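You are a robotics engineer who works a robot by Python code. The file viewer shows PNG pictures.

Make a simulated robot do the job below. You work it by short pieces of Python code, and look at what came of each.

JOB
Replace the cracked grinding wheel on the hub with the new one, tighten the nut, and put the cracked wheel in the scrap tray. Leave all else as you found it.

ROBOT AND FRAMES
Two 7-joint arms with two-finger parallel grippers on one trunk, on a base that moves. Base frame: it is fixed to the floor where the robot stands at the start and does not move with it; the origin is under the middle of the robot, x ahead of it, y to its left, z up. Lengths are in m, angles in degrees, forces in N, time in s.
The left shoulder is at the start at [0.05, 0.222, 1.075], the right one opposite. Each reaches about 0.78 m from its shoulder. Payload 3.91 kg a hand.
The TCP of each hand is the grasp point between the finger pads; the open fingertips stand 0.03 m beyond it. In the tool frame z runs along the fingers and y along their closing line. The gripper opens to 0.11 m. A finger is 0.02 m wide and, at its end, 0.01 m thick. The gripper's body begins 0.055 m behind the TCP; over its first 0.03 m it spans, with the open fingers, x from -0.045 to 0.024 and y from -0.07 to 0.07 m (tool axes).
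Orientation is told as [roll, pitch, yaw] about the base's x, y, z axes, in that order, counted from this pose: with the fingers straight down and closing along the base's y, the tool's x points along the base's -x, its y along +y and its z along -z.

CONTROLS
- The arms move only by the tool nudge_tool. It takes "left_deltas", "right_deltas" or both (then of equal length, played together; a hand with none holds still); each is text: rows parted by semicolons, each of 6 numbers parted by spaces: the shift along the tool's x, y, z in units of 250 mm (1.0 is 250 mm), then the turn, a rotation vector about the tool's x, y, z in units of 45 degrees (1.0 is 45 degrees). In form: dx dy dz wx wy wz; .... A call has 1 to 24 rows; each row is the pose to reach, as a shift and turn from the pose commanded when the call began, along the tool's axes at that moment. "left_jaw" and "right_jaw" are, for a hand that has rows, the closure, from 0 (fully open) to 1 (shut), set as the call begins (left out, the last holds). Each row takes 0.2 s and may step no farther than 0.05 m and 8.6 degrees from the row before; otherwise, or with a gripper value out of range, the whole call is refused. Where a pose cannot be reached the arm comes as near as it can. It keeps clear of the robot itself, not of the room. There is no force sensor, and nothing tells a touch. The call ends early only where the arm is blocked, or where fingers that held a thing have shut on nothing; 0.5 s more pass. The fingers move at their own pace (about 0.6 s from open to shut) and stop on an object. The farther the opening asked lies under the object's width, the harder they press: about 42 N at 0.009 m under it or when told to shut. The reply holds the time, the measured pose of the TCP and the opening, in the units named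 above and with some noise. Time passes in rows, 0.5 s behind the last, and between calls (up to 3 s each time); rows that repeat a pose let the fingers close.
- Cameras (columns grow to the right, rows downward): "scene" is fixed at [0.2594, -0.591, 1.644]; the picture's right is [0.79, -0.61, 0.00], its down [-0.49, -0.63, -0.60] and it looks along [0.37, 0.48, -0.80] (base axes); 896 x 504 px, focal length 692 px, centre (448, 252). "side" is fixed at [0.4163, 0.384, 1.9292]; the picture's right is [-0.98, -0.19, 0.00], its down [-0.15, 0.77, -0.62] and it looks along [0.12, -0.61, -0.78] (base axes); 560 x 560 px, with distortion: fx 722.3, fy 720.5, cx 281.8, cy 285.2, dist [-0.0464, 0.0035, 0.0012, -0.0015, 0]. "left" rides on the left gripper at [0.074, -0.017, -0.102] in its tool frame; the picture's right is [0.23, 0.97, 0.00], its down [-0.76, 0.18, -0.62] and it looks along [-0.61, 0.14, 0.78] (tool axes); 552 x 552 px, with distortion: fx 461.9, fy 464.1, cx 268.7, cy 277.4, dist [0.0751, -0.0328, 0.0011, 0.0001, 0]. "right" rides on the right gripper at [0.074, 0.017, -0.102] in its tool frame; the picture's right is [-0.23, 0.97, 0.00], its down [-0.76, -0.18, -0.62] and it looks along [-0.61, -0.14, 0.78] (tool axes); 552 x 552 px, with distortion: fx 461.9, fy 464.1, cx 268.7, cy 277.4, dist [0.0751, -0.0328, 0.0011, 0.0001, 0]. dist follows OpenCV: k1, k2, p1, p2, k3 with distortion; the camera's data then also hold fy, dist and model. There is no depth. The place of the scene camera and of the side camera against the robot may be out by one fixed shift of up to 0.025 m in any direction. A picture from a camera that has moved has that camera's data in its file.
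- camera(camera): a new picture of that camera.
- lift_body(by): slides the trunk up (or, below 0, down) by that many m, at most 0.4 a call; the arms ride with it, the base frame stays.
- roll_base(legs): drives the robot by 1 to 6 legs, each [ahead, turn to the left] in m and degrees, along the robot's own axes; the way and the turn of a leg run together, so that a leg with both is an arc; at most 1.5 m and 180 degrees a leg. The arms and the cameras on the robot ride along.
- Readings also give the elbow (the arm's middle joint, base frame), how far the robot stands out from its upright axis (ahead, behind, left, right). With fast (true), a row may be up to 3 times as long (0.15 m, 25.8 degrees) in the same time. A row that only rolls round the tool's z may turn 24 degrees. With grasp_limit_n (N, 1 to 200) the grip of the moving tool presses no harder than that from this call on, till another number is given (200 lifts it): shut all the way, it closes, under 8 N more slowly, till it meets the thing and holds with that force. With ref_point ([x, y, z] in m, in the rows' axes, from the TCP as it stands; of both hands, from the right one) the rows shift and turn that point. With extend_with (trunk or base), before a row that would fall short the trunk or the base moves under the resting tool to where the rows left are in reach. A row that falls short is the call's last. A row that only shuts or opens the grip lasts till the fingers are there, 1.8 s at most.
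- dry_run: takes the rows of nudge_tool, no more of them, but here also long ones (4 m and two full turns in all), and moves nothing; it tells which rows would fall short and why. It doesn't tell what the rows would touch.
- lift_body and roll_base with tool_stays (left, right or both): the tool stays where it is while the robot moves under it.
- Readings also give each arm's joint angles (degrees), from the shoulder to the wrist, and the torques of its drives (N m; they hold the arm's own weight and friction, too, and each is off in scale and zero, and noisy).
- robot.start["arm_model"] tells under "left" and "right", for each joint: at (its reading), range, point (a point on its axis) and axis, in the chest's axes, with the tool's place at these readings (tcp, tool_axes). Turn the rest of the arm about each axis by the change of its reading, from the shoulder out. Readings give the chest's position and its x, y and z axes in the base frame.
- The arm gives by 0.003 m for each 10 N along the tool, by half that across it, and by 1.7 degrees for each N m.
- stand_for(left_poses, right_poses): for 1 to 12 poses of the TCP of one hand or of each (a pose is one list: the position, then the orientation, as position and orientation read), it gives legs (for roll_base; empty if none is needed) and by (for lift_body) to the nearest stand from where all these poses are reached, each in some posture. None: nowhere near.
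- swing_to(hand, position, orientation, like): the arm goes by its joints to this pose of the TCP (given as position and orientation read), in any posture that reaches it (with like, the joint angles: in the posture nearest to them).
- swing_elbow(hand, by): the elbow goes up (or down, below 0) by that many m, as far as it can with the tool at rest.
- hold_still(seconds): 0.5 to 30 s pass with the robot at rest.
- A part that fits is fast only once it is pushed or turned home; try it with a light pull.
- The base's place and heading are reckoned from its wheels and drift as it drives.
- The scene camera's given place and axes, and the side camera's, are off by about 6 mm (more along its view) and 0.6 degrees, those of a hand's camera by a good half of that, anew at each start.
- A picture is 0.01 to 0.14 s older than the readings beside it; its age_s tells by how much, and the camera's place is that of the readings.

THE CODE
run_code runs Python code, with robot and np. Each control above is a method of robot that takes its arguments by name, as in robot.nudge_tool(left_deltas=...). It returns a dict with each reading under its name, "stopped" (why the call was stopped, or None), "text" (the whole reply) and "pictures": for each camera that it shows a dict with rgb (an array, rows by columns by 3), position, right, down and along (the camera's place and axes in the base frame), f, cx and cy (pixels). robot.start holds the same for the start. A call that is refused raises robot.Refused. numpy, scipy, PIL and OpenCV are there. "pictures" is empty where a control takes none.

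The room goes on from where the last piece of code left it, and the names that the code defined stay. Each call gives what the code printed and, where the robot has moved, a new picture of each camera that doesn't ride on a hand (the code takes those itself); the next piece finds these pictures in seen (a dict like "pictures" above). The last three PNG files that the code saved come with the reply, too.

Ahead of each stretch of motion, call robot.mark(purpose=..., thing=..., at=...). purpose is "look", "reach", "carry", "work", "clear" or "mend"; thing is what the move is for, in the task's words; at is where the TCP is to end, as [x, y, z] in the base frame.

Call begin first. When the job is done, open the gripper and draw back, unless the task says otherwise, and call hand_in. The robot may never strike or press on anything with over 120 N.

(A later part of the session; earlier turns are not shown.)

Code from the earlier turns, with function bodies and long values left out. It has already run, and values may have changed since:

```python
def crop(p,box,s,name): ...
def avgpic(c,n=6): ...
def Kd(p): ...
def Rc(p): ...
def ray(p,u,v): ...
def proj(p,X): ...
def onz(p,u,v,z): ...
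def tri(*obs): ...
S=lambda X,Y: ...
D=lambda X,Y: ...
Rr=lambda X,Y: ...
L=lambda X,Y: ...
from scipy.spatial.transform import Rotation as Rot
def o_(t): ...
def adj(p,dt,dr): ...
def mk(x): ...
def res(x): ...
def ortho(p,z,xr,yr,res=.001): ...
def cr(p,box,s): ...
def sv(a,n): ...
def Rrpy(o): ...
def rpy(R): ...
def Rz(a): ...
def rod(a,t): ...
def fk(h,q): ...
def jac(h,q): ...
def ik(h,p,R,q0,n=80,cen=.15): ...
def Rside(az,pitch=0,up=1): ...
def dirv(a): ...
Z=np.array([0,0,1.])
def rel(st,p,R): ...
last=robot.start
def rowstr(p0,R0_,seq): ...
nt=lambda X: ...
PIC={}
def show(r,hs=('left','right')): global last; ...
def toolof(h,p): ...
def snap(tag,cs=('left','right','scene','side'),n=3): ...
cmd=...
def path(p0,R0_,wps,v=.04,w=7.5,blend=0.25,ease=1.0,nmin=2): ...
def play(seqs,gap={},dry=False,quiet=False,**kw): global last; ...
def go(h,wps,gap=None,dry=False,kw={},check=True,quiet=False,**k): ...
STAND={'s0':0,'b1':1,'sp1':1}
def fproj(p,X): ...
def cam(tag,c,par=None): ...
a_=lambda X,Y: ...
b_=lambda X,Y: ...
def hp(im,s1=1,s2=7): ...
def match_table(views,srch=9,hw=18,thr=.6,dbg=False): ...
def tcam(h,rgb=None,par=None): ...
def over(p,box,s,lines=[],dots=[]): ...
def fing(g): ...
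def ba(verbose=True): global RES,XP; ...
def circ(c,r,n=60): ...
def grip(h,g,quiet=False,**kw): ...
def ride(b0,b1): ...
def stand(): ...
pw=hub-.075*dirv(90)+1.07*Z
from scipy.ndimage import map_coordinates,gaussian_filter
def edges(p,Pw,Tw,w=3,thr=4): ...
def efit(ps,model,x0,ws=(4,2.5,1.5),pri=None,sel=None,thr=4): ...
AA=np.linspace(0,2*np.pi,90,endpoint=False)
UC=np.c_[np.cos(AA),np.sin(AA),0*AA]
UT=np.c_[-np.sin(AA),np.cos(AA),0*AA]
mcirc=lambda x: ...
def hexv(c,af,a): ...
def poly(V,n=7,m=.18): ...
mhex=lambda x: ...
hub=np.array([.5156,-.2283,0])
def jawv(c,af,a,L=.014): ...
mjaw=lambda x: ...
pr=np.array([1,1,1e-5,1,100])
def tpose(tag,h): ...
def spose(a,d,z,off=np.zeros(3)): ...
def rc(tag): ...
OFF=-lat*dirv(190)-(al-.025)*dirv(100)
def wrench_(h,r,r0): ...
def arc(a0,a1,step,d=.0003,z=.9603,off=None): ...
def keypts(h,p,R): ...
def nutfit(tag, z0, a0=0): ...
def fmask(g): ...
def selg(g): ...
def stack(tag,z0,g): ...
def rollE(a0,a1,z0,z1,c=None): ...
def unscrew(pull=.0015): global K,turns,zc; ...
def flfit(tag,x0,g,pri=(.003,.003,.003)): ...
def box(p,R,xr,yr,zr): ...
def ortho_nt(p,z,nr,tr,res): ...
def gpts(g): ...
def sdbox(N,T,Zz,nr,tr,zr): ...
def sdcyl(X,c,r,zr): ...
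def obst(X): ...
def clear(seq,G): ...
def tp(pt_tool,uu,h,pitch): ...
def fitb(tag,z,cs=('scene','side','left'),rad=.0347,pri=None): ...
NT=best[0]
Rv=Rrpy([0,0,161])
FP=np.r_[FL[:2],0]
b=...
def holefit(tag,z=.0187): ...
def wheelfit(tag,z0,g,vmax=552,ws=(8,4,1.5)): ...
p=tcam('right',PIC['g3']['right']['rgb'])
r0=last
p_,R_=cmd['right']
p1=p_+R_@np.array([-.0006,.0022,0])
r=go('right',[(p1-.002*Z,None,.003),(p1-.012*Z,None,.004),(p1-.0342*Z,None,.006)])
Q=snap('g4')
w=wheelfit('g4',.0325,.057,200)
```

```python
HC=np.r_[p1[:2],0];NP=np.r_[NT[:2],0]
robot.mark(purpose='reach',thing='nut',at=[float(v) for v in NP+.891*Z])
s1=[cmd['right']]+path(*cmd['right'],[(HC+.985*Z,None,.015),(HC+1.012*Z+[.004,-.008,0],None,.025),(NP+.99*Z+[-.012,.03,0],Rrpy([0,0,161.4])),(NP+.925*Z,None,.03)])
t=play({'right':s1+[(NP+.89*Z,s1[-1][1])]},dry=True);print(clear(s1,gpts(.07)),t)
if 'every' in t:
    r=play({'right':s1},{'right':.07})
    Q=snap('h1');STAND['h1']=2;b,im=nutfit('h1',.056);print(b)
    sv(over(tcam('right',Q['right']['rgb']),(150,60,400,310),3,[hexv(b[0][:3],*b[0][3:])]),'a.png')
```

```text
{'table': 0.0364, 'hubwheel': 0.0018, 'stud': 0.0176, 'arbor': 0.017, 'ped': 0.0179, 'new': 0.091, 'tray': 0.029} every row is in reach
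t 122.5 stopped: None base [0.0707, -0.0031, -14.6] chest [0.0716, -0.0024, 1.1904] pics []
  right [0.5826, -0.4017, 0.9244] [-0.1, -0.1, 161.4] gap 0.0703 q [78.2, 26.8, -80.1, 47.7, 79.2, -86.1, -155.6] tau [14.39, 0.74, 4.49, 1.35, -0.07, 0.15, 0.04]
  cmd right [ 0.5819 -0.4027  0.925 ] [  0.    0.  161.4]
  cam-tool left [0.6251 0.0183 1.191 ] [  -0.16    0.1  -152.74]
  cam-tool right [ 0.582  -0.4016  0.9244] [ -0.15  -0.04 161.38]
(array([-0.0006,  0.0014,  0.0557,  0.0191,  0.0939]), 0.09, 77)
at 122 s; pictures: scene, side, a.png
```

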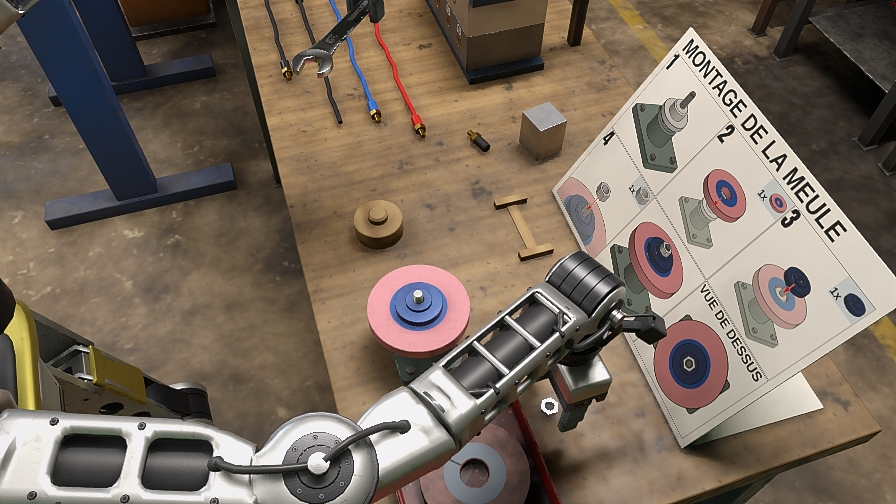

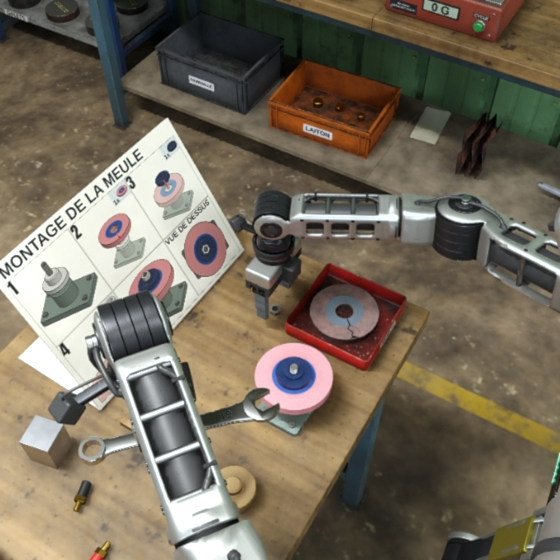

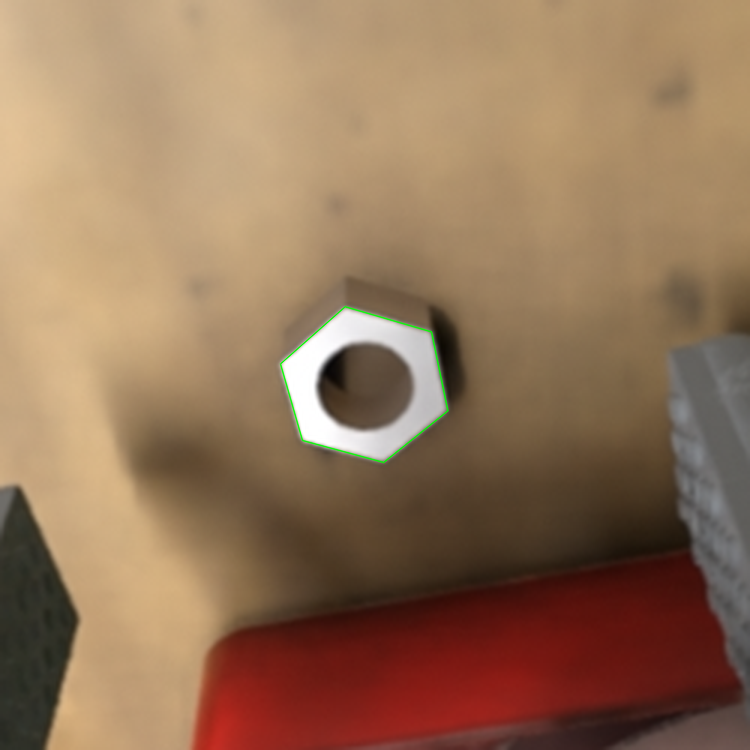

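```python
p_,R_=cmd['right'];p1=p_+R_@(b[0][:3]-[0,-.0002,.0228])
r=go('right',[(p1,None)],v=.011,gap=.034)
Q=snap('h2',('right',));b,i1=nutfit('h2',.0228);print(b)
if abs(b[0][0])<.0011 and abs(b[0][1])<.003:
    r=grip('right',0)
    robot.mark(purpose='carry',thing='nut',at=[.5156,-.2283,.989])
    yaw=197.3
    r=go('right',[(p1+.04*Z,None,.025),(NP+1.005*Z+[-.012,.03,0],Rrpy([0,0,166])),(HC+1.014*Z+[.005,-.012,0],Rrpy([0,0,yaw])),(HC+1.003*Z,None,.012)],v=.035)
    Q=snap('h3',n=4);STAND['h3']=2;b,i2=nutfit('h3',.0228);w=wheelfit('h3',.067,.018,230);print(b,w)
    sv(np.hstack([over(tcam('right',Q['right']['rgb']),(120,40,420,340),2,[circ(w[0],.0348)]),i1,i2]),'a.png')
```

```text
t 123.7 stopped: None base [0.0707, -0.0031, -14.6] chest [0.0716, -0.0024, 1.1904] pics []
  right [0.5805, -0.4012, 0.8912] [-0.1, -0.1, 161.4] gap 0.0346 q [75.0, 25.6, -80.2, 45.1, 78.1, -82.7, -156.9] tau [14.58, 1.93, 4.11, 1.48, 0.0, 0.11, 0.02]
  cmd right [ 0.5809 -0.404   0.8921] [  0.    0.  161.4]
  cam-tool right [ 0.5818 -0.402   0.8904] [ -0.07  -0.13 161.46]
(array([0.0003, 0.0011, 0.0228, 0.0191, 0.0976]), 0.1, 77)
t 124.3 stopped: None base [0.0707, -0.0031, -14.6] chest [0.0716, -0.0024, 1.1904] pics []
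  right [0.5805, -0.4015, 0.8911] [-0.1, -0.1, 161.4] gap 0.018 q [75.0, 25.6, -80.2, 45.0, 78.1, -82.7, -156.9] tau [14.57, 0.73, 4.36, 1.74, 0.06, 0.05, 0.05]
  cmd right [ 0.5809 -0.404   0.8921] [  0.    0.  161.4]
t 127.1 stopped: None base [0.0707, -0.0031, -14.6] chest [0.0713, -0.0025, 1.193] pics []
  right [0.5143, -0.2284, 1.0024] [0.2, 0.0, -162.5] gap 0.018 q [83.0, 27.5, -80.1, 87.6, 83.4, -96.4, -152.9] tau [12.49, -0.19, 5.85, 0.91, 0.02, 0.08, 0.0]
  cmd right [ 0.5143 -0.2302  1.003 ] [   0.     0.  -162.7]
  cam-tool left [0.6252 0.0183 1.1909] [  -0.17    0.1  -152.74]
  cam-tool right [ 0.516  -0.2284  1.0021] [   0.04   -0.06 -162.35]
(array([-0.0013, -0.0004,  0.0248,  0.0191, -0.1   ]), 0.12, 63) (array([0.0005, 0.0007, 0.0659]), 0.1, 103)
at 127 s; pictures: scene, side, a.png
```

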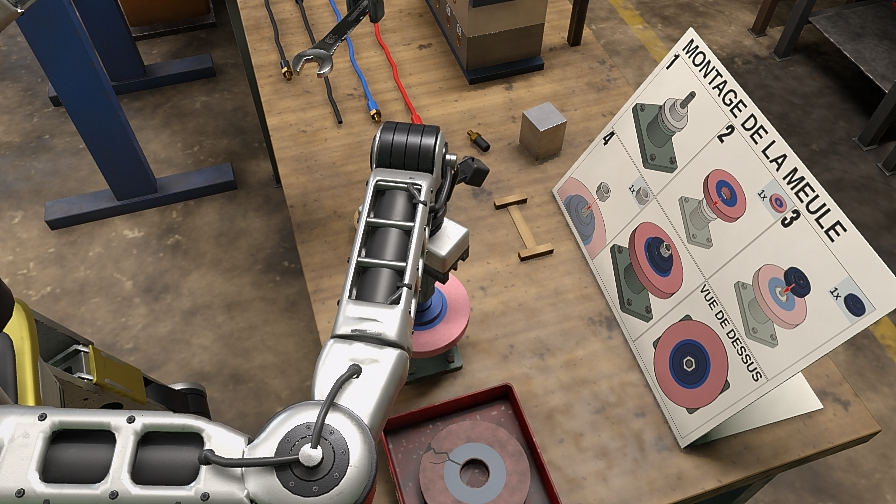

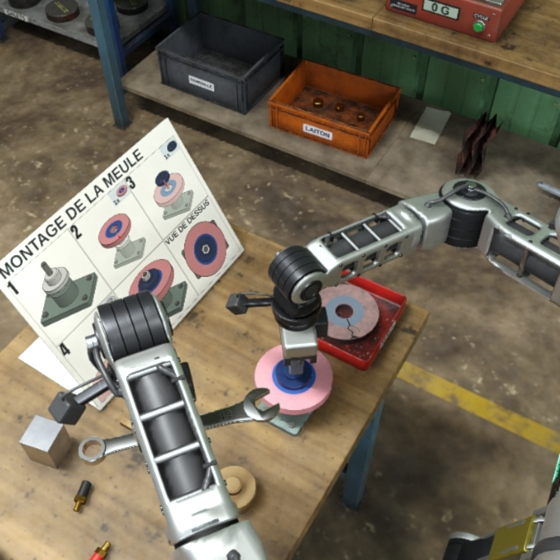

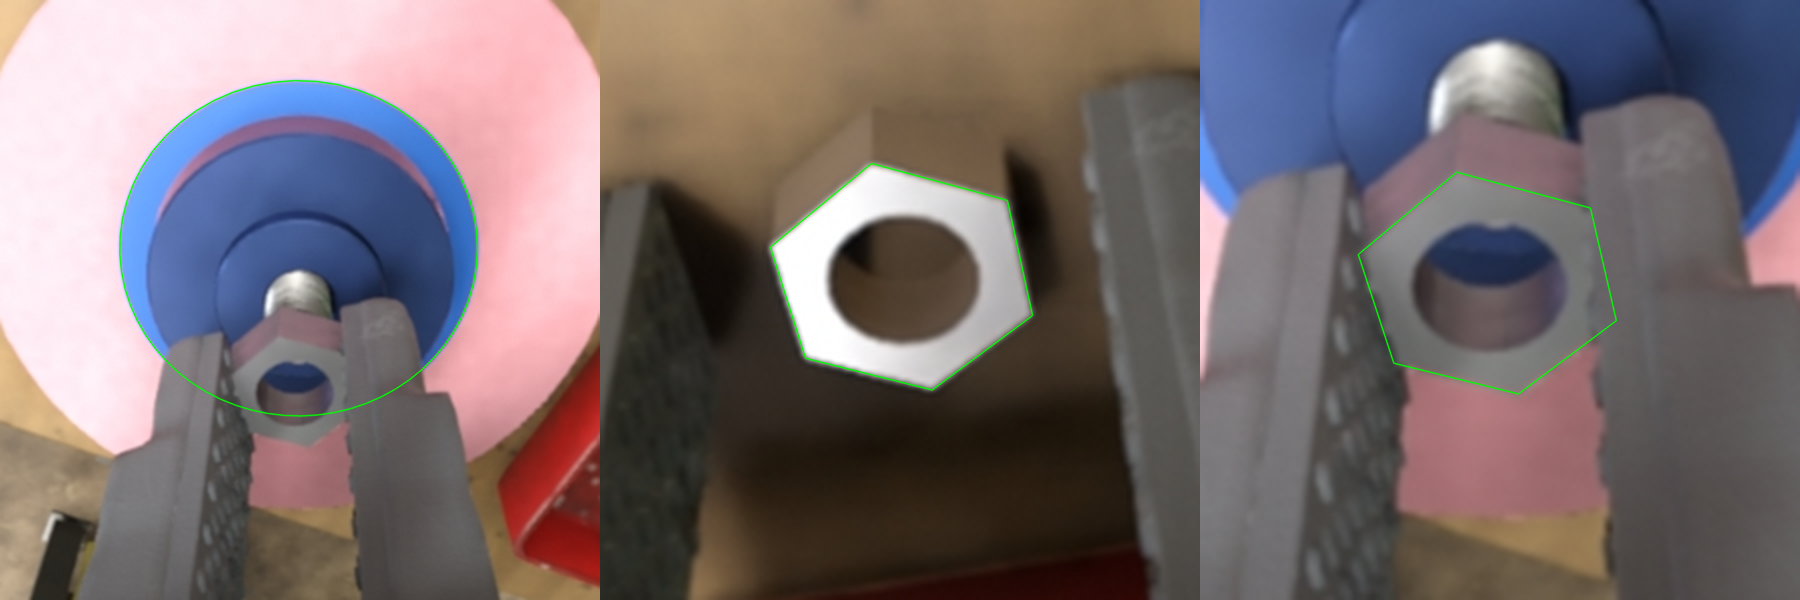

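```python
rfreeR=last;p_,R_=cmd['right'];p1=p_+R_@np.array([.0005,.0007,0]);HC=np.r_[p1[:2],0]
ZO=p1[2]-.0659   # commanded z minus measured height over the wheel, hand free
zc=ZO+.0527
r=go('right',[(p1-.002*Z,None,.003),(HC+zc*Z,None,.0035)])
print(wrench_('right',r,rfreeR))
Q=snap('h4',('right',));b,i2=nutfit('h4',.0228);w=wheelfit('h4',.055,.018,230);print(b,w)
sv(np.hstack([over(tcam('right',Q['right']['rgb']),(120,40,420,340),2,[circ(w[0],.0348)]),i2]),'a.png')
```

```text
t 128.4 stopped: None base [0.0707, -0.0031, -14.6] chest [0.0709, -0.0024, 1.1931] pics []
  right [0.5141, -0.2274, 0.9902] [0.1, 0.1, -162.5] gap 0.018 q [81.9, 27.5, -80.6, 87.2, 82.5, -95.2, -153.3] tau [10.84, -0.35, 4.87, 0.74, -0.21, 0.23, 0.02]
  cmd right [ 0.515  -0.2307  0.9898] [   0.     0.  -162.7]
(array([ 0.8,  0.5, -4. ]), array([-0.14, -0.11, -0.02]))
  cam-tool right [ 0.5158 -0.2278  0.9902] [  -0.09   -0.01 -162.46]
(array([-0.0005, -0.0002,  0.0236,  0.0191, -0.2992]), 0.08, 64) (array([-0.0004, -0.0001,  0.0548]), 0.1, 100)
at 128 s; pictures: scene, side, a.png
```

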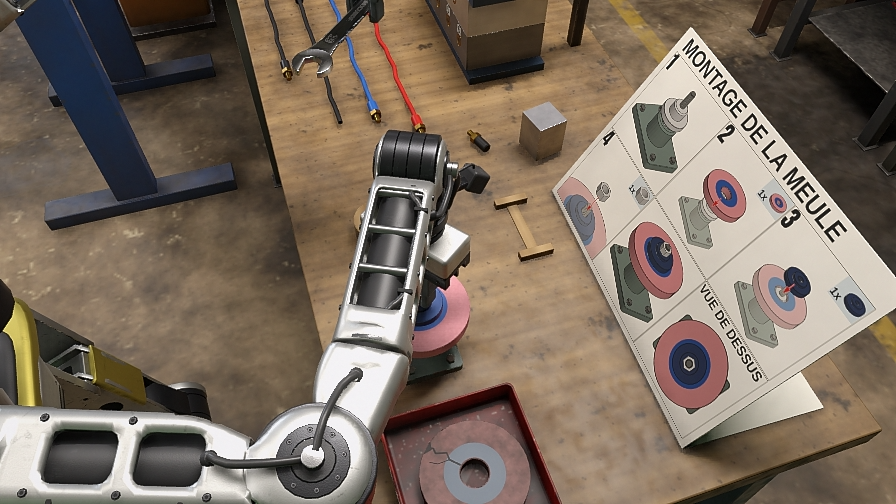

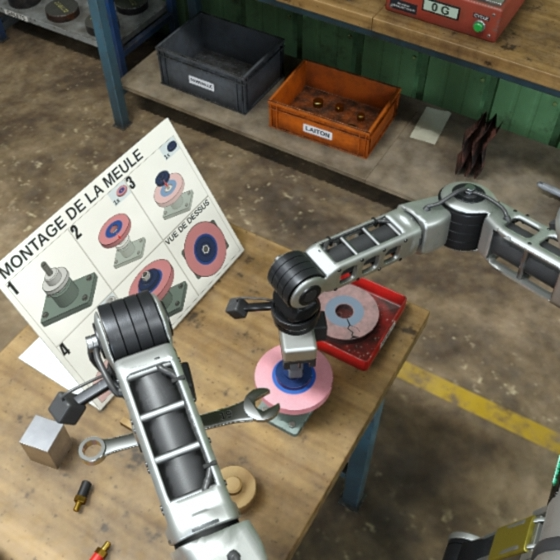

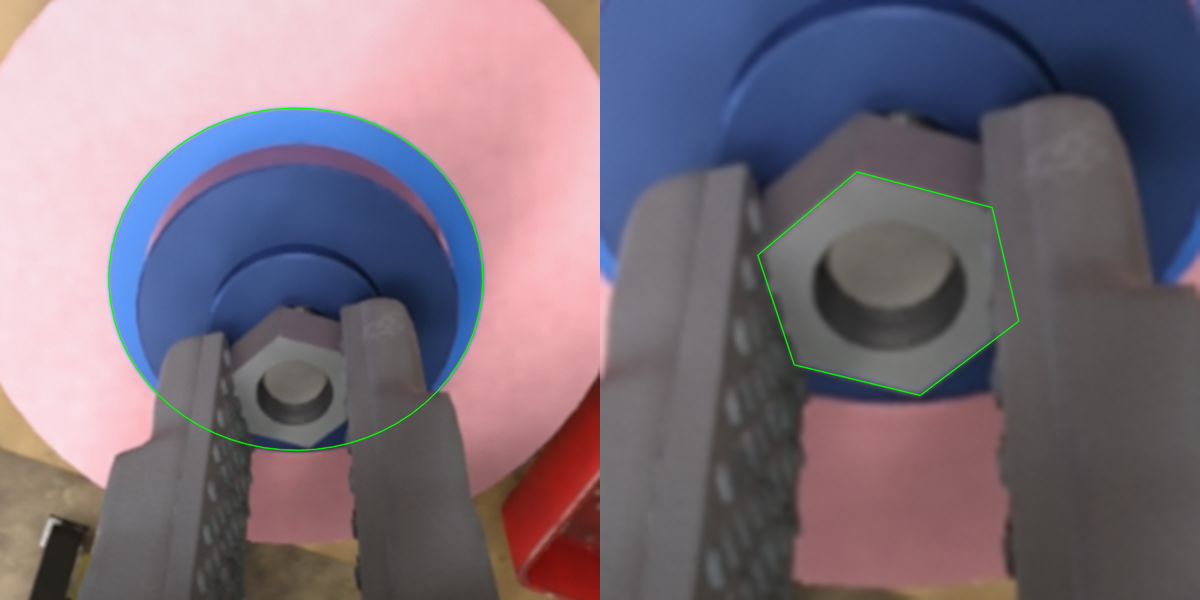

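```python
robot.mark(purpose='work',thing='nut',at=[.5156,-.2283,.983])
s1=rollE(yaw,yaw-300,zc,zc-.0008,HC)[1:];t=play({'right':s1},dry=True);print(t)
if 'every' in t:
    r=play({'right':s1});zc-=.0008;ON=300
    Q=snap('h5',('right',));b,i2=nutfit('h5',.0228);w=wheelfit('h5',.0535,.018,230);print(b,w)
    sv(np.hstack([over(tcam('right',Q['right']['rgb']),(120,40,420,340),2,[circ(w[0],.0348)]),i2]),'a.png')
```

```text
right hand would fall short: row 9, 10, 11, 12, 13, 14 (row 9: joint 7 at its end (1 is at the shoulder); short by 0.001 m and 153.0 degrees; another posture of the arm reaches the last pose; with extend_with the robot looks for a place from which the rows are in reach)
at 128 s; pictures: scene, side
```

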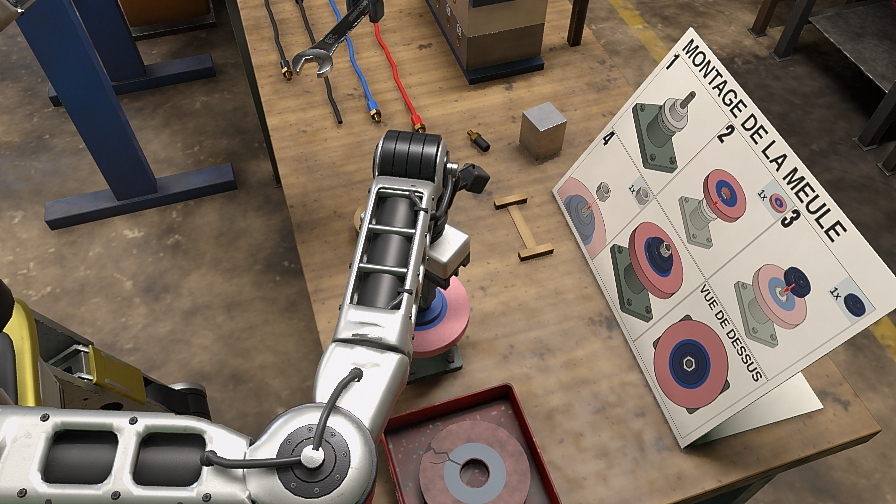

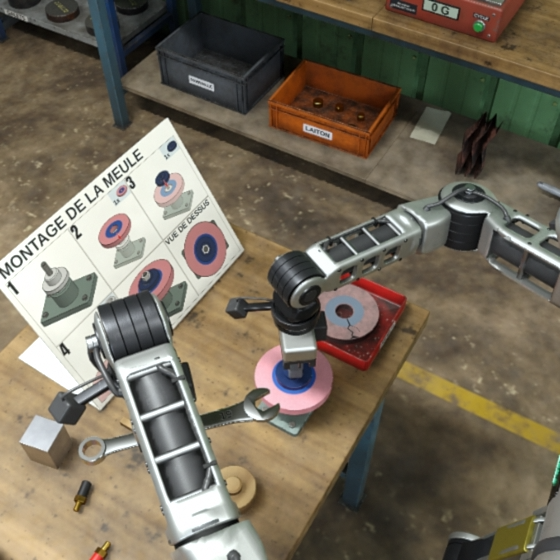

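```python
def rowstr(p0,R0_,seq):
    out=[];prev=np.zeros(3)
    for p,R in seq:
        v=np.degrees(Rot.from_matrix(R0_.T@R).as_rotvec());n=np.linalg.norm(v)
        if n>1e-6:
            v2=v*(n-360)/n
            if np.linalg.norm(v2-prev)<np.linalg.norm(v-prev): v=v2
        prev=v;out.append(' '.join('%.5f'%a for a in np.r_[R0_.T@(p-p0)/.25,v/45]))
    return '; '.join(out)
t=play({'right':s1},dry=True);print(t)
if 'every' in t:
    r=play({'right':s1});zc-=.0008;ON=300
    Q=snap('h5',('right',));b,i2=nutfit('h5',.0228);w=wheelfit('h5',.0535,.018,230);print(b,w)
    sv(np.hstack([over(tcam('right',Q['right']['rgb']),(120,40,420,340),2,[circ(w[0],.0348)]),i2]),'a.png')
```

```text
every row is in reach
t 131.6 stopped: None base [0.0707, -0.0031, -14.6] chest [0.0713, -0.0019, 1.1914] pics []
  right [0.5149, -0.2285, 0.9901] [0.0, 0.0, -102.8] gap 0.018 q [73.0, 25.2, -67.6, 87.1, 73.5, -103.6, 145.0] tau [11.57, 2.59, 4.98, 1.18, -0.63, -0.26, 0.09]
  cmd right [ 0.515  -0.2307  0.989 ] [   0.     0.  -102.7]
  cam-tool right [ 0.5146 -0.2284  0.9882] [  -0.     -0.2  -102.71]
(array([-0.0007, -0.0003,  0.0238,  0.0191, -0.3244]), 0.1, 60) (array([-0.0004, -0.0002,  0.0533]), 0.1, 100)
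at 132 s; pictures: scene, side, a.png
```

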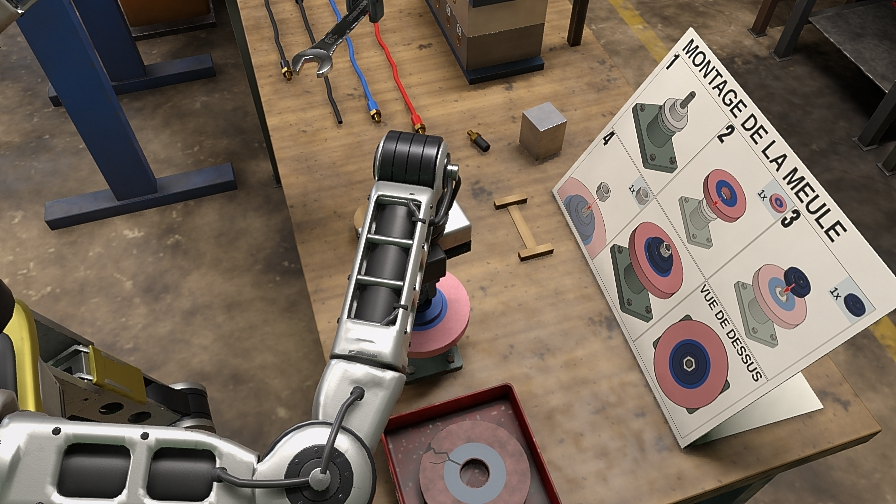

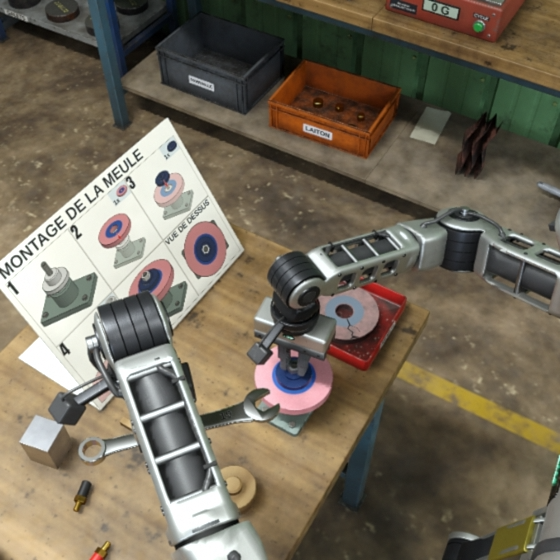

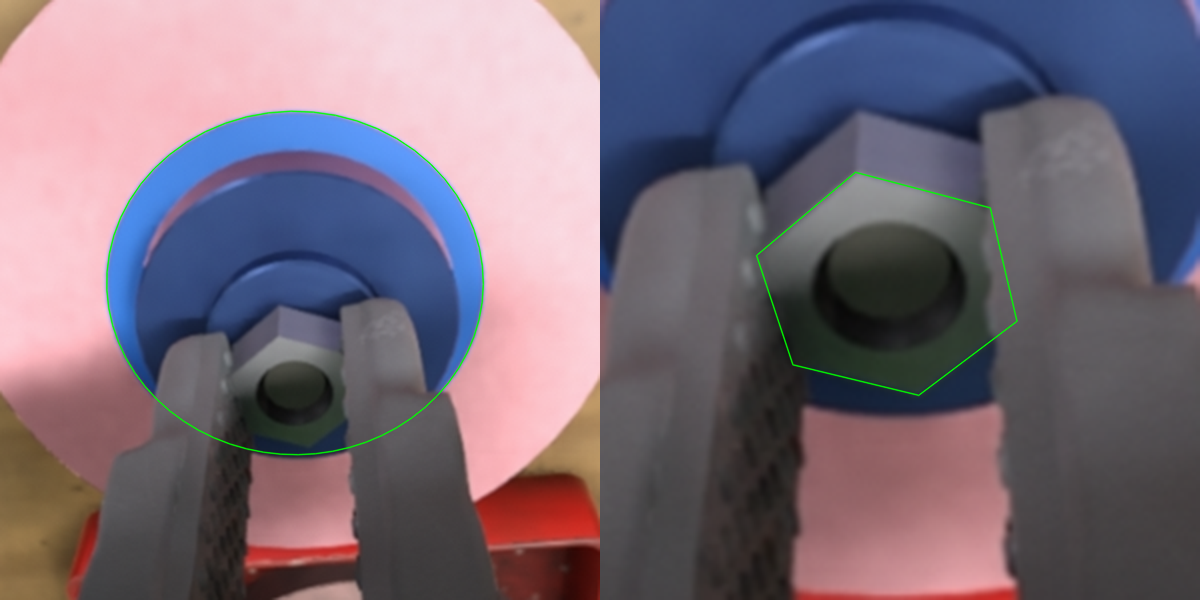

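```python
def joint(tag,zw,g,zn=.023):
    # nut and blotter on one axis
    w=wheelfit(tag,zw,g,250,ws=(5,3,1.5))[0];p=tcam('right',PIC[tag]['right']['rgb'])
    b=nutfit(tag,zn)[0][0];o,d=p['position'],b[:3]-p['position'];k=((w[:2]-o[:2])@d[:2])/(d[:2]@d[:2]);zn_=(o+k*d)[2]
    return round(w[2]-zn_,5),round(w[2]-b[2],5),w,round(b[4],1)
for t,zw,g,a in [('n2',.0474,.036,58),('n4',.0487,.032,336),('n6',.0502,.032,636),('n8',.0511,.032,936),('n10',.0534,.032,1236),('h4',.0548,.018,'on0'),('h5',.0533,.018,'on300')]: print(a,joint(t,zw,g))
K=5;out=[]
def back():
    global zc,K
    zw=.0548-ON/360*.00175;zn=ZO+zw-.0003
    r=play({'right':rollE(yaw-300,yaw,zc,zn,HC)},{'right':.032},quiet=True);zc=zn
    K+=1;ta='h%d'%K;PIC[ta]={'right':avgpic('right',3)};b,i1=nutfit(ta,.023);print('open',ON,b,joint(ta,zw,.032),r['stopped'])
    return (not r['stopped']) and np.linalg.norm(b[0][:2])<.002 and abs(b[0][4])<10,i1
def fwd():
    global zc,K,ON
    r=play({'right':rollE(yaw,yaw-300,zc,zc-.00146,HC)},{'right':0},quiet=True);zc-=.00146;ON+=300
    K+=1;ta='h%d'%K;PIC[ta]={'right':avgpic('right',3)};b,i2=nutfit(ta,.023);print('shut',ON,b,joint(ta,zc-ZO,.018),r['right_finger_gap'],r['right_orientation'],r['right_joint torques'],r['stopped'])
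    return not r['stopped'] and r['right_finger_gap']<.0195,i2
for i in range(3):
    ok,i1=back()
    if not ok: break
    ok,i2=fwd();out.append(np.vstack([i1,i2]))
    if not ok: break
sv(np.hstack(out) if out else i1,'a.png')
```

```text
58 (np.float64(0.02493), np.float64(0.02512), array([ 0.0002, -0.0001,  0.0478]), np.float64(0.1))
336 (np.float64(0.02646), np.float64(0.02641), array([ 0.0002, -0.0007,  0.0491]), np.float64(-0.4))
636 (np.float64(0.0279), np.float64(0.02775), array([-0.0002, -0.0005,  0.0509]), np.float64(-0.8))
936 (np.float64(0.02918), np.float64(0.02923), array([0.001 , 0.001 , 0.0514]), np.float64(-0.4))
1236 (np.float64(0.03077), np.float64(0.03083), array([0.0008, 0.0005, 0.054 ]), np.float64(-0.4))
on0 (np.float64(0.0314), np.float64(0.03124), array([-0.0004, -0.0001,  0.0548]), np.float64(-0.3))
on300 (np.float64(0.02987), np.float64(0.02949), array([-0.0004, -0.0002,  0.0533]), np.float64(-0.4))
open 300 (array([-0.0007, -0.0016,  0.0249,  0.0191, -0.1179]), 0.09, 77) (np.float64(0.02998), np.float64(0.03004), array([-0.0007, -0.0016,  0.0549]), np.float64(-0.1)) None
shut 600 (array([-0.0012, -0.0003,  0.0247,  0.0191, -0.2653]), 0.06, 58) (np.float64(0.02825), np.float64(0.02795), array([-0.001 , -0.0003,  0.0526]), np.float64(-0.3)) 0.0179 [0.1, 0.1, -102.7] [11.99, 1.98, 5.31, 0.76, -0.6, -0.28, 0.08] None
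open 600 (array([-0.0002, -0.0011,  0.0229,  0.0191, -0.399 ]), 0.04, 77) (np.float64(0.02843), np.float64(0.02882), array([-0.0005, -0.001 ,  0.0517]), np.float64(-0.4)) None
shut 900 (array([-0.0004, -0.0003,  0.0226,  0.0191, -0.1202]), 0.09, 62) (np.float64(0.02692), np.float64(0.02688), array([-0.0004, -0.0002,  0.0495]), np.float64(-0.1)) 0.0179 [0.0, 0.0, -102.9] [13.68, 0.62, 6.18, 1.97, -0.24, -0.14, 0.03] None
open 900 (array([-0.0001, -0.0008,  0.0222,  0.0191,  0.1092]), 0.02, 77) (np.float64(0.02713), np.float64(0.0271), array([-0.0001, -0.0008,  0.0493]), np.float64(0.1)) None
shut 1200 (array([-0.0002, -0.0002,  0.0225,  0.0191, -0.0188]), 0.1, 63) (np.float64(0.02546), np.float64(0.02538), array([-0.0001, -0.0003,  0.0478]), np.float64(-0.0)) 0.018 [0.0, -0.1, -103.0] [13.43, 2.54, 6.56, 1.96, -0.24, -0.33, 0.06] None
at 154 s; pictures: scene, side, a.png
```

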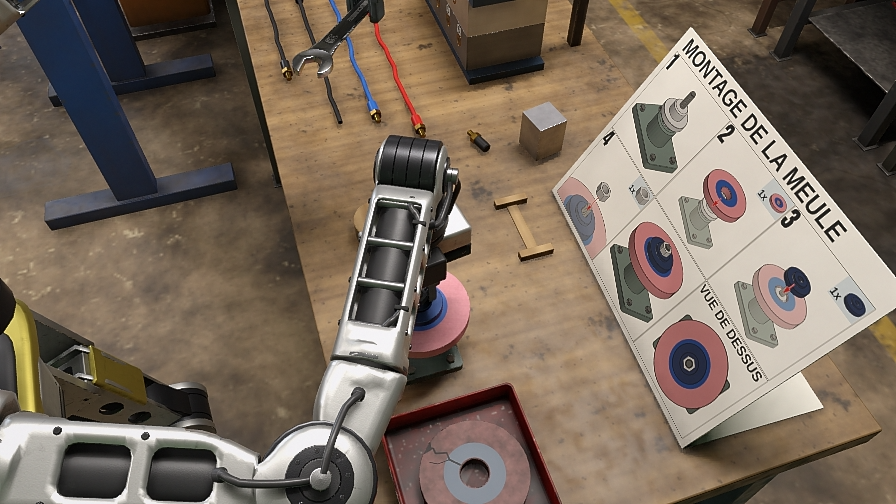

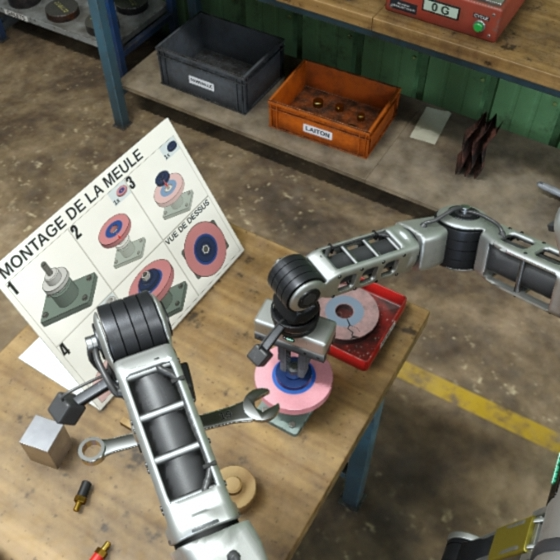

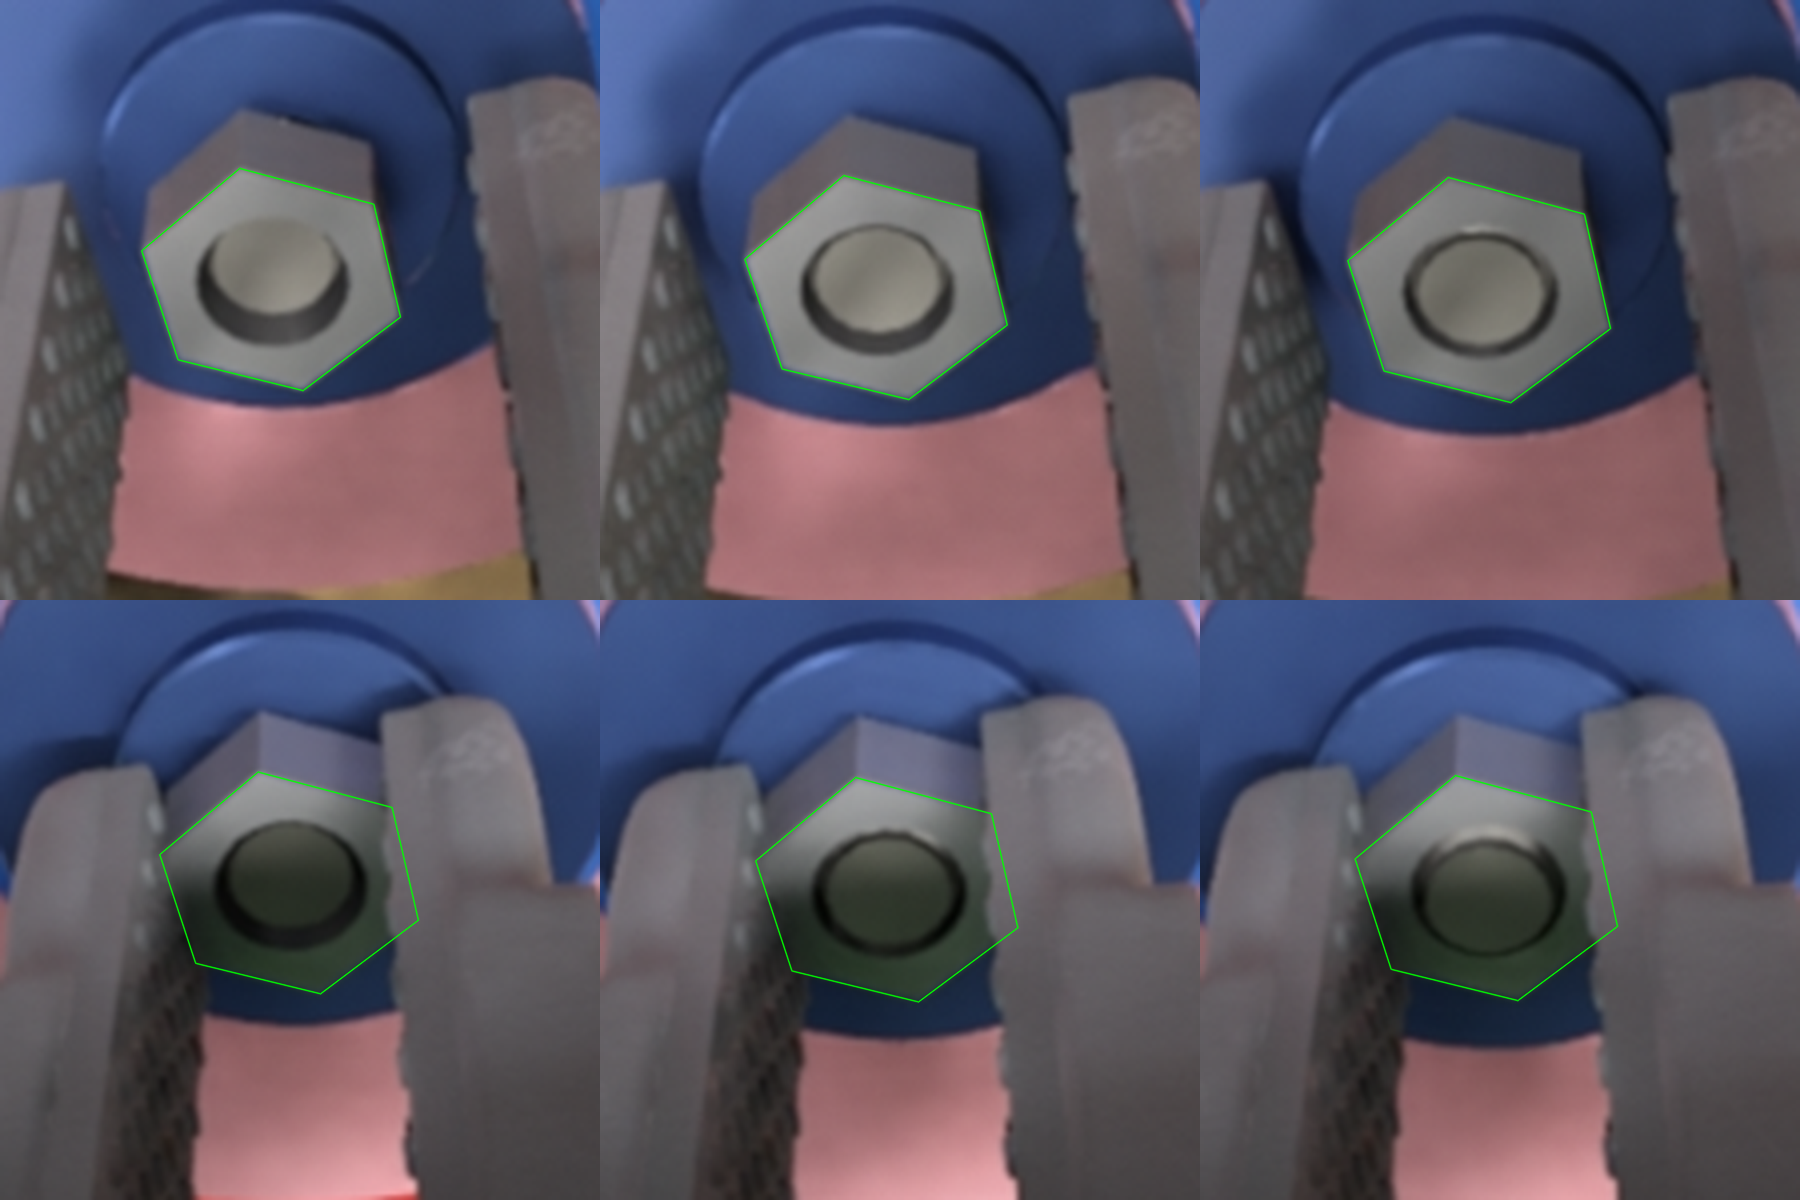

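```python
def studup(tag):
    p=tcam('right',PIC[tag]['right']['rgb']);b=nutfit(tag,.023)[0][0];best=None
    im=p['rgb'].astype(float).mean(2);zs=np.arange(-.005,.005,.00005);sc=[];m=abs(((np.degrees(AA)-180)))<50
    for dz in zs:
        f=lambda r_:map_coordinates(im,(fproj(p,b[:3]-[0,0,dz]+r_*UC[m])-.5).T[::-1],order=1).mean()
        sc.append(f(.0049)-f(.0054))
    return zs[np.argmax(sc)],max(sc)
for t,a in [('n4',336),('n6',636),('n8',936),('n10',1236)]: z_,s_=studup(t);print('off',a,round(z_,5),round(s_,1),'at tight',round(z_+a*4.861e-6,5))
for t,a in [('h6',300),('h8',600),('h10',900),('h11',1200)]: z_,s_=studup(t);print('on',a,round(z_,5),round(s_,1),'at start',round(z_-a*4.861e-6,5))
```

```text
off 336 0.0004 17.5 at tight 0.00203
off 636 -0.0009 15.7 at tight 0.00219
off 936 -0.00245 12.9 at tight 0.0021
off 1236 -0.00385 10.3 at tight 0.00216
on 300 -0.0034 40.4 at start -0.00486
on 600 -0.00185 44.9 at start -0.00477
on 900 -0.00045 39.2 at start -0.00482
on 1200 0.00075 13.2 at start -0.00508
at 154 s; pictures: none, as the robot has not moved
```

```python
ZO+=.0004
ok,i1=back()
if ok:
    s1=rollE(yaw,yaw-175,zc,zc-.00085,HC)+[(HC+(zc-.0009)*Z,Rrpy([0,0,yaw-a])) for a in(187,195)]
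    r=play({'right':s1},{'right':0});zc-=.0009;ON+=195
    Q=snap('h20',('right',));b,i2=nutfit('h20',.0228);print(b,joint('h20',.0475,.018))
    sv(np.hstack([i1,i2]),'a.png')
```

```text
open 1200 (array([-0.0004, -0.0015,  0.0236,  0.0191,  0.3487]), 0.09, 77) (np.float64(0.02566), np.float64(0.02566), array([-0.0004, -0.0014,  0.0492]), np.float64(0.3)) None
t 160.4 stopped: None base [0.0707, -0.0031, -14.6] chest [0.0719, -0.0008, 1.189] pics []
  right [0.5154, -0.2281, 0.9841] [0.1, -0.3, 2.4] gap 0.0181 q [77.5, 26.9, -75.0, 87.5, 78.3, -98.3, 41.1] tau [12.92, 2.93, 5.99, 1.7, -0.11, -0.83, 0.04]
  cmd right [ 0.515  -0.2307  0.9853] [0.  0.  2.3]
  cam-tool right [ 0.5164 -0.2287  0.9842] [-0.04 -0.31  2.57]
(array([-0.0004, -0.0001,  0.0237,  0.0191,  0.2777]), 0.1, 69) (np.float64(0.02495), np.float64(0.02457), array([-0.0001, -0.0003,  0.0482]), np.float64(0.3))
at 160 s; pictures: scene, side, a.png
```

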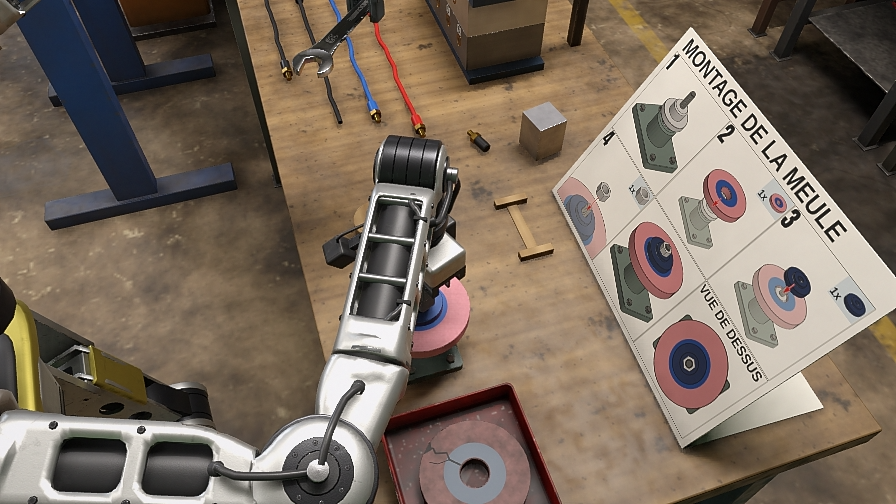

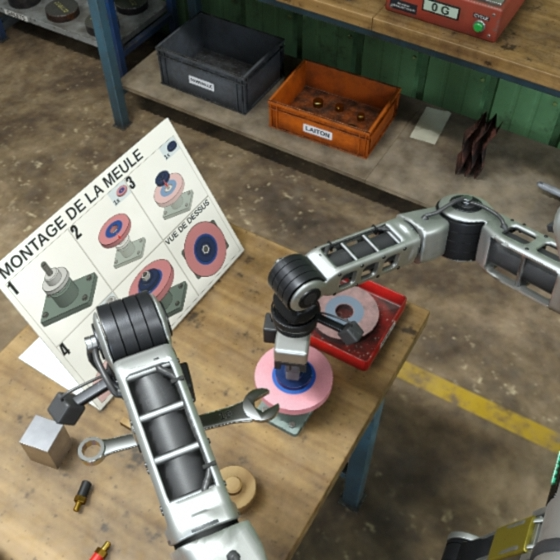

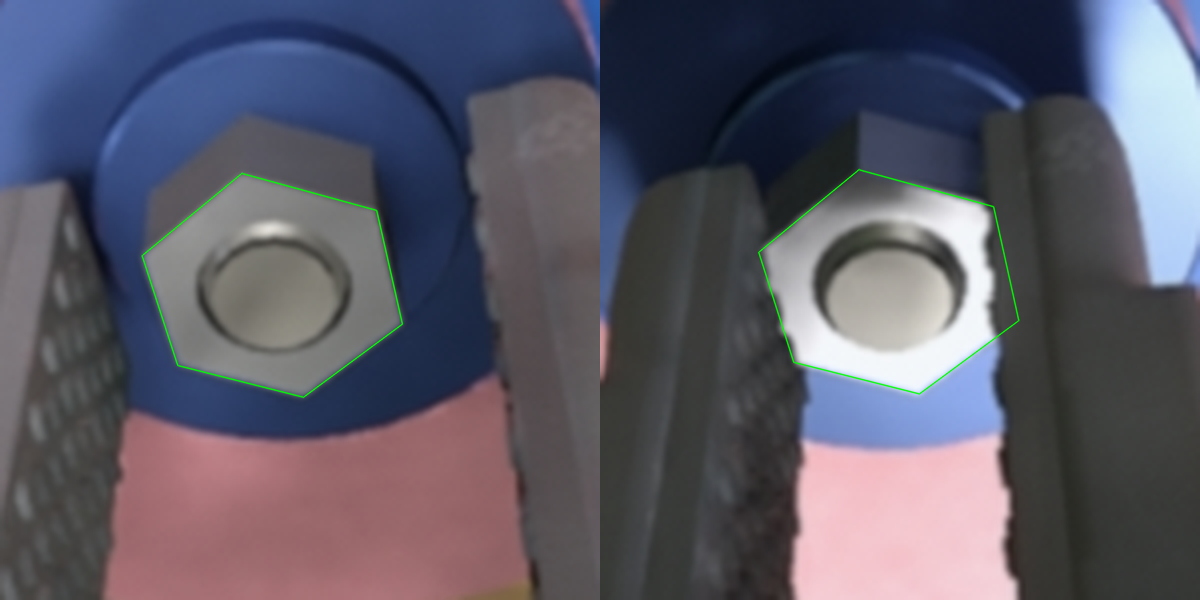

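```python
A0=122.7
sr=[cmd['right']]+path(*cmd['right'],[(HC+1.015*Z,None,.02),(pw,Rrpy([0,0,90]))],w=8.2,ease=.7)
sl_=[cmd['left']]*2+path(*cmd['left'],[(spose(A0-25,.06,1.04,OFF)),spose(A0+1,.034,.982,OFF),(*spose(A0+1,.025,.961,OFF),.011)],w=7.5,ease=.8)
t=play({'left':sl_,'right':sr},dry=True);n=max(len(sl_),len(sr))
dm=[np.linalg.norm(keypts('left',*sl_[min(i,len(sl_)-1)])[:,None]-keypts('right',*sr[min(i,len(sr)-1)]),axis=2).min() for i in range(n)];print(len(sl_),len(sr),t,np.round(dm,3))
if 'every' in t and min(dm)>.07:
    robot.mark(purpose='carry',thing='spanner',at=[float(v) for v in spose(A0,0,.96)[0]])
    r=play({'left':sl_,'right':sr},{'right':.11});rfree=r
    Q=snap('x1');STAND['x1']=2;CR=cam('x1','right')
    N1,*e=efit([CR],mhex,[*hub[:2],.9606,.0194,2.7],ws=(5,3,1.5),pri=pr);print(N1,e)
    Jw,*e=efit([CR],mjaw,[*(N1[:3]+.025*dirv(A0)),.0195,A0],ws=(5,2.5,1.5),pri=pr);print(Jw,e)
    print('lat',(Jw[:3]-.004*dirv(Jw[4])-N1[:3])@dirv(A0+90),'along',(Jw[:3]-N1[:3])@dirv(A0))
    sv(np.hstack([over(CR,(250,205,390,345),7,[hexv(N1[:3],*N1[3:]),jawv(Jw[:3],*Jw[3:])]),cr(Q['left'],(130,0,430,490),2)]),'a.png')
```

```text
17 15 every row is in reach [0.177 0.172 0.153 0.127 0.104 0.087 0.077 0.078 0.088 0.102 0.094 0.092
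 0.097 0.107 0.113 0.116 0.117]
t 164.8 stopped: None base [0.0707, -0.0031, -14.6] chest [0.0714, -0.0024, 1.1911] pics []
  left [0.4621, -0.0914, 0.9752] [0.1, 0.3, -71.8] gap 0.0187 q [95.6, 16.5, -101.3, 99.0, 93.9, -79.9, 24.5] tau [11.48, 1.31, 7.44, -0.12, 0.03, 0.02, 0.01]
  right [0.5174, -0.305, 1.0694] [0.2, -0.1, 90.0] gap 0.1099 q [88.0, 34.1, -74.1, 82.8, 86.6, -104.6, -56.5] tau [12.72, 0.11, 5.56, 1.02, 0.03, 0.07, 0.09]
  cmd left [ 0.4612 -0.0938  0.9758] [  0.    0.  -71.6]
  cmd right [ 0.5176 -0.305   1.07  ] [ 0.  0. 90.]
  cam-tool left [ 0.4622 -0.0934  0.974 ] [  0.22   0.33 -71.72]
  cam-tool right [ 0.5188 -0.3046  1.0673] [ 0.05 -0.2  90.01]
[ 0.5163 -0.229   0.9606  0.0194  2.5974] [0.09, 47]
[  0.5045  -0.2084   0.9606   0.0193 123.1558] [0.06, 36]
lat -0.001195117682540715 along 0.023682945890898095
at 165 s; pictures: scene, side, a.png
```

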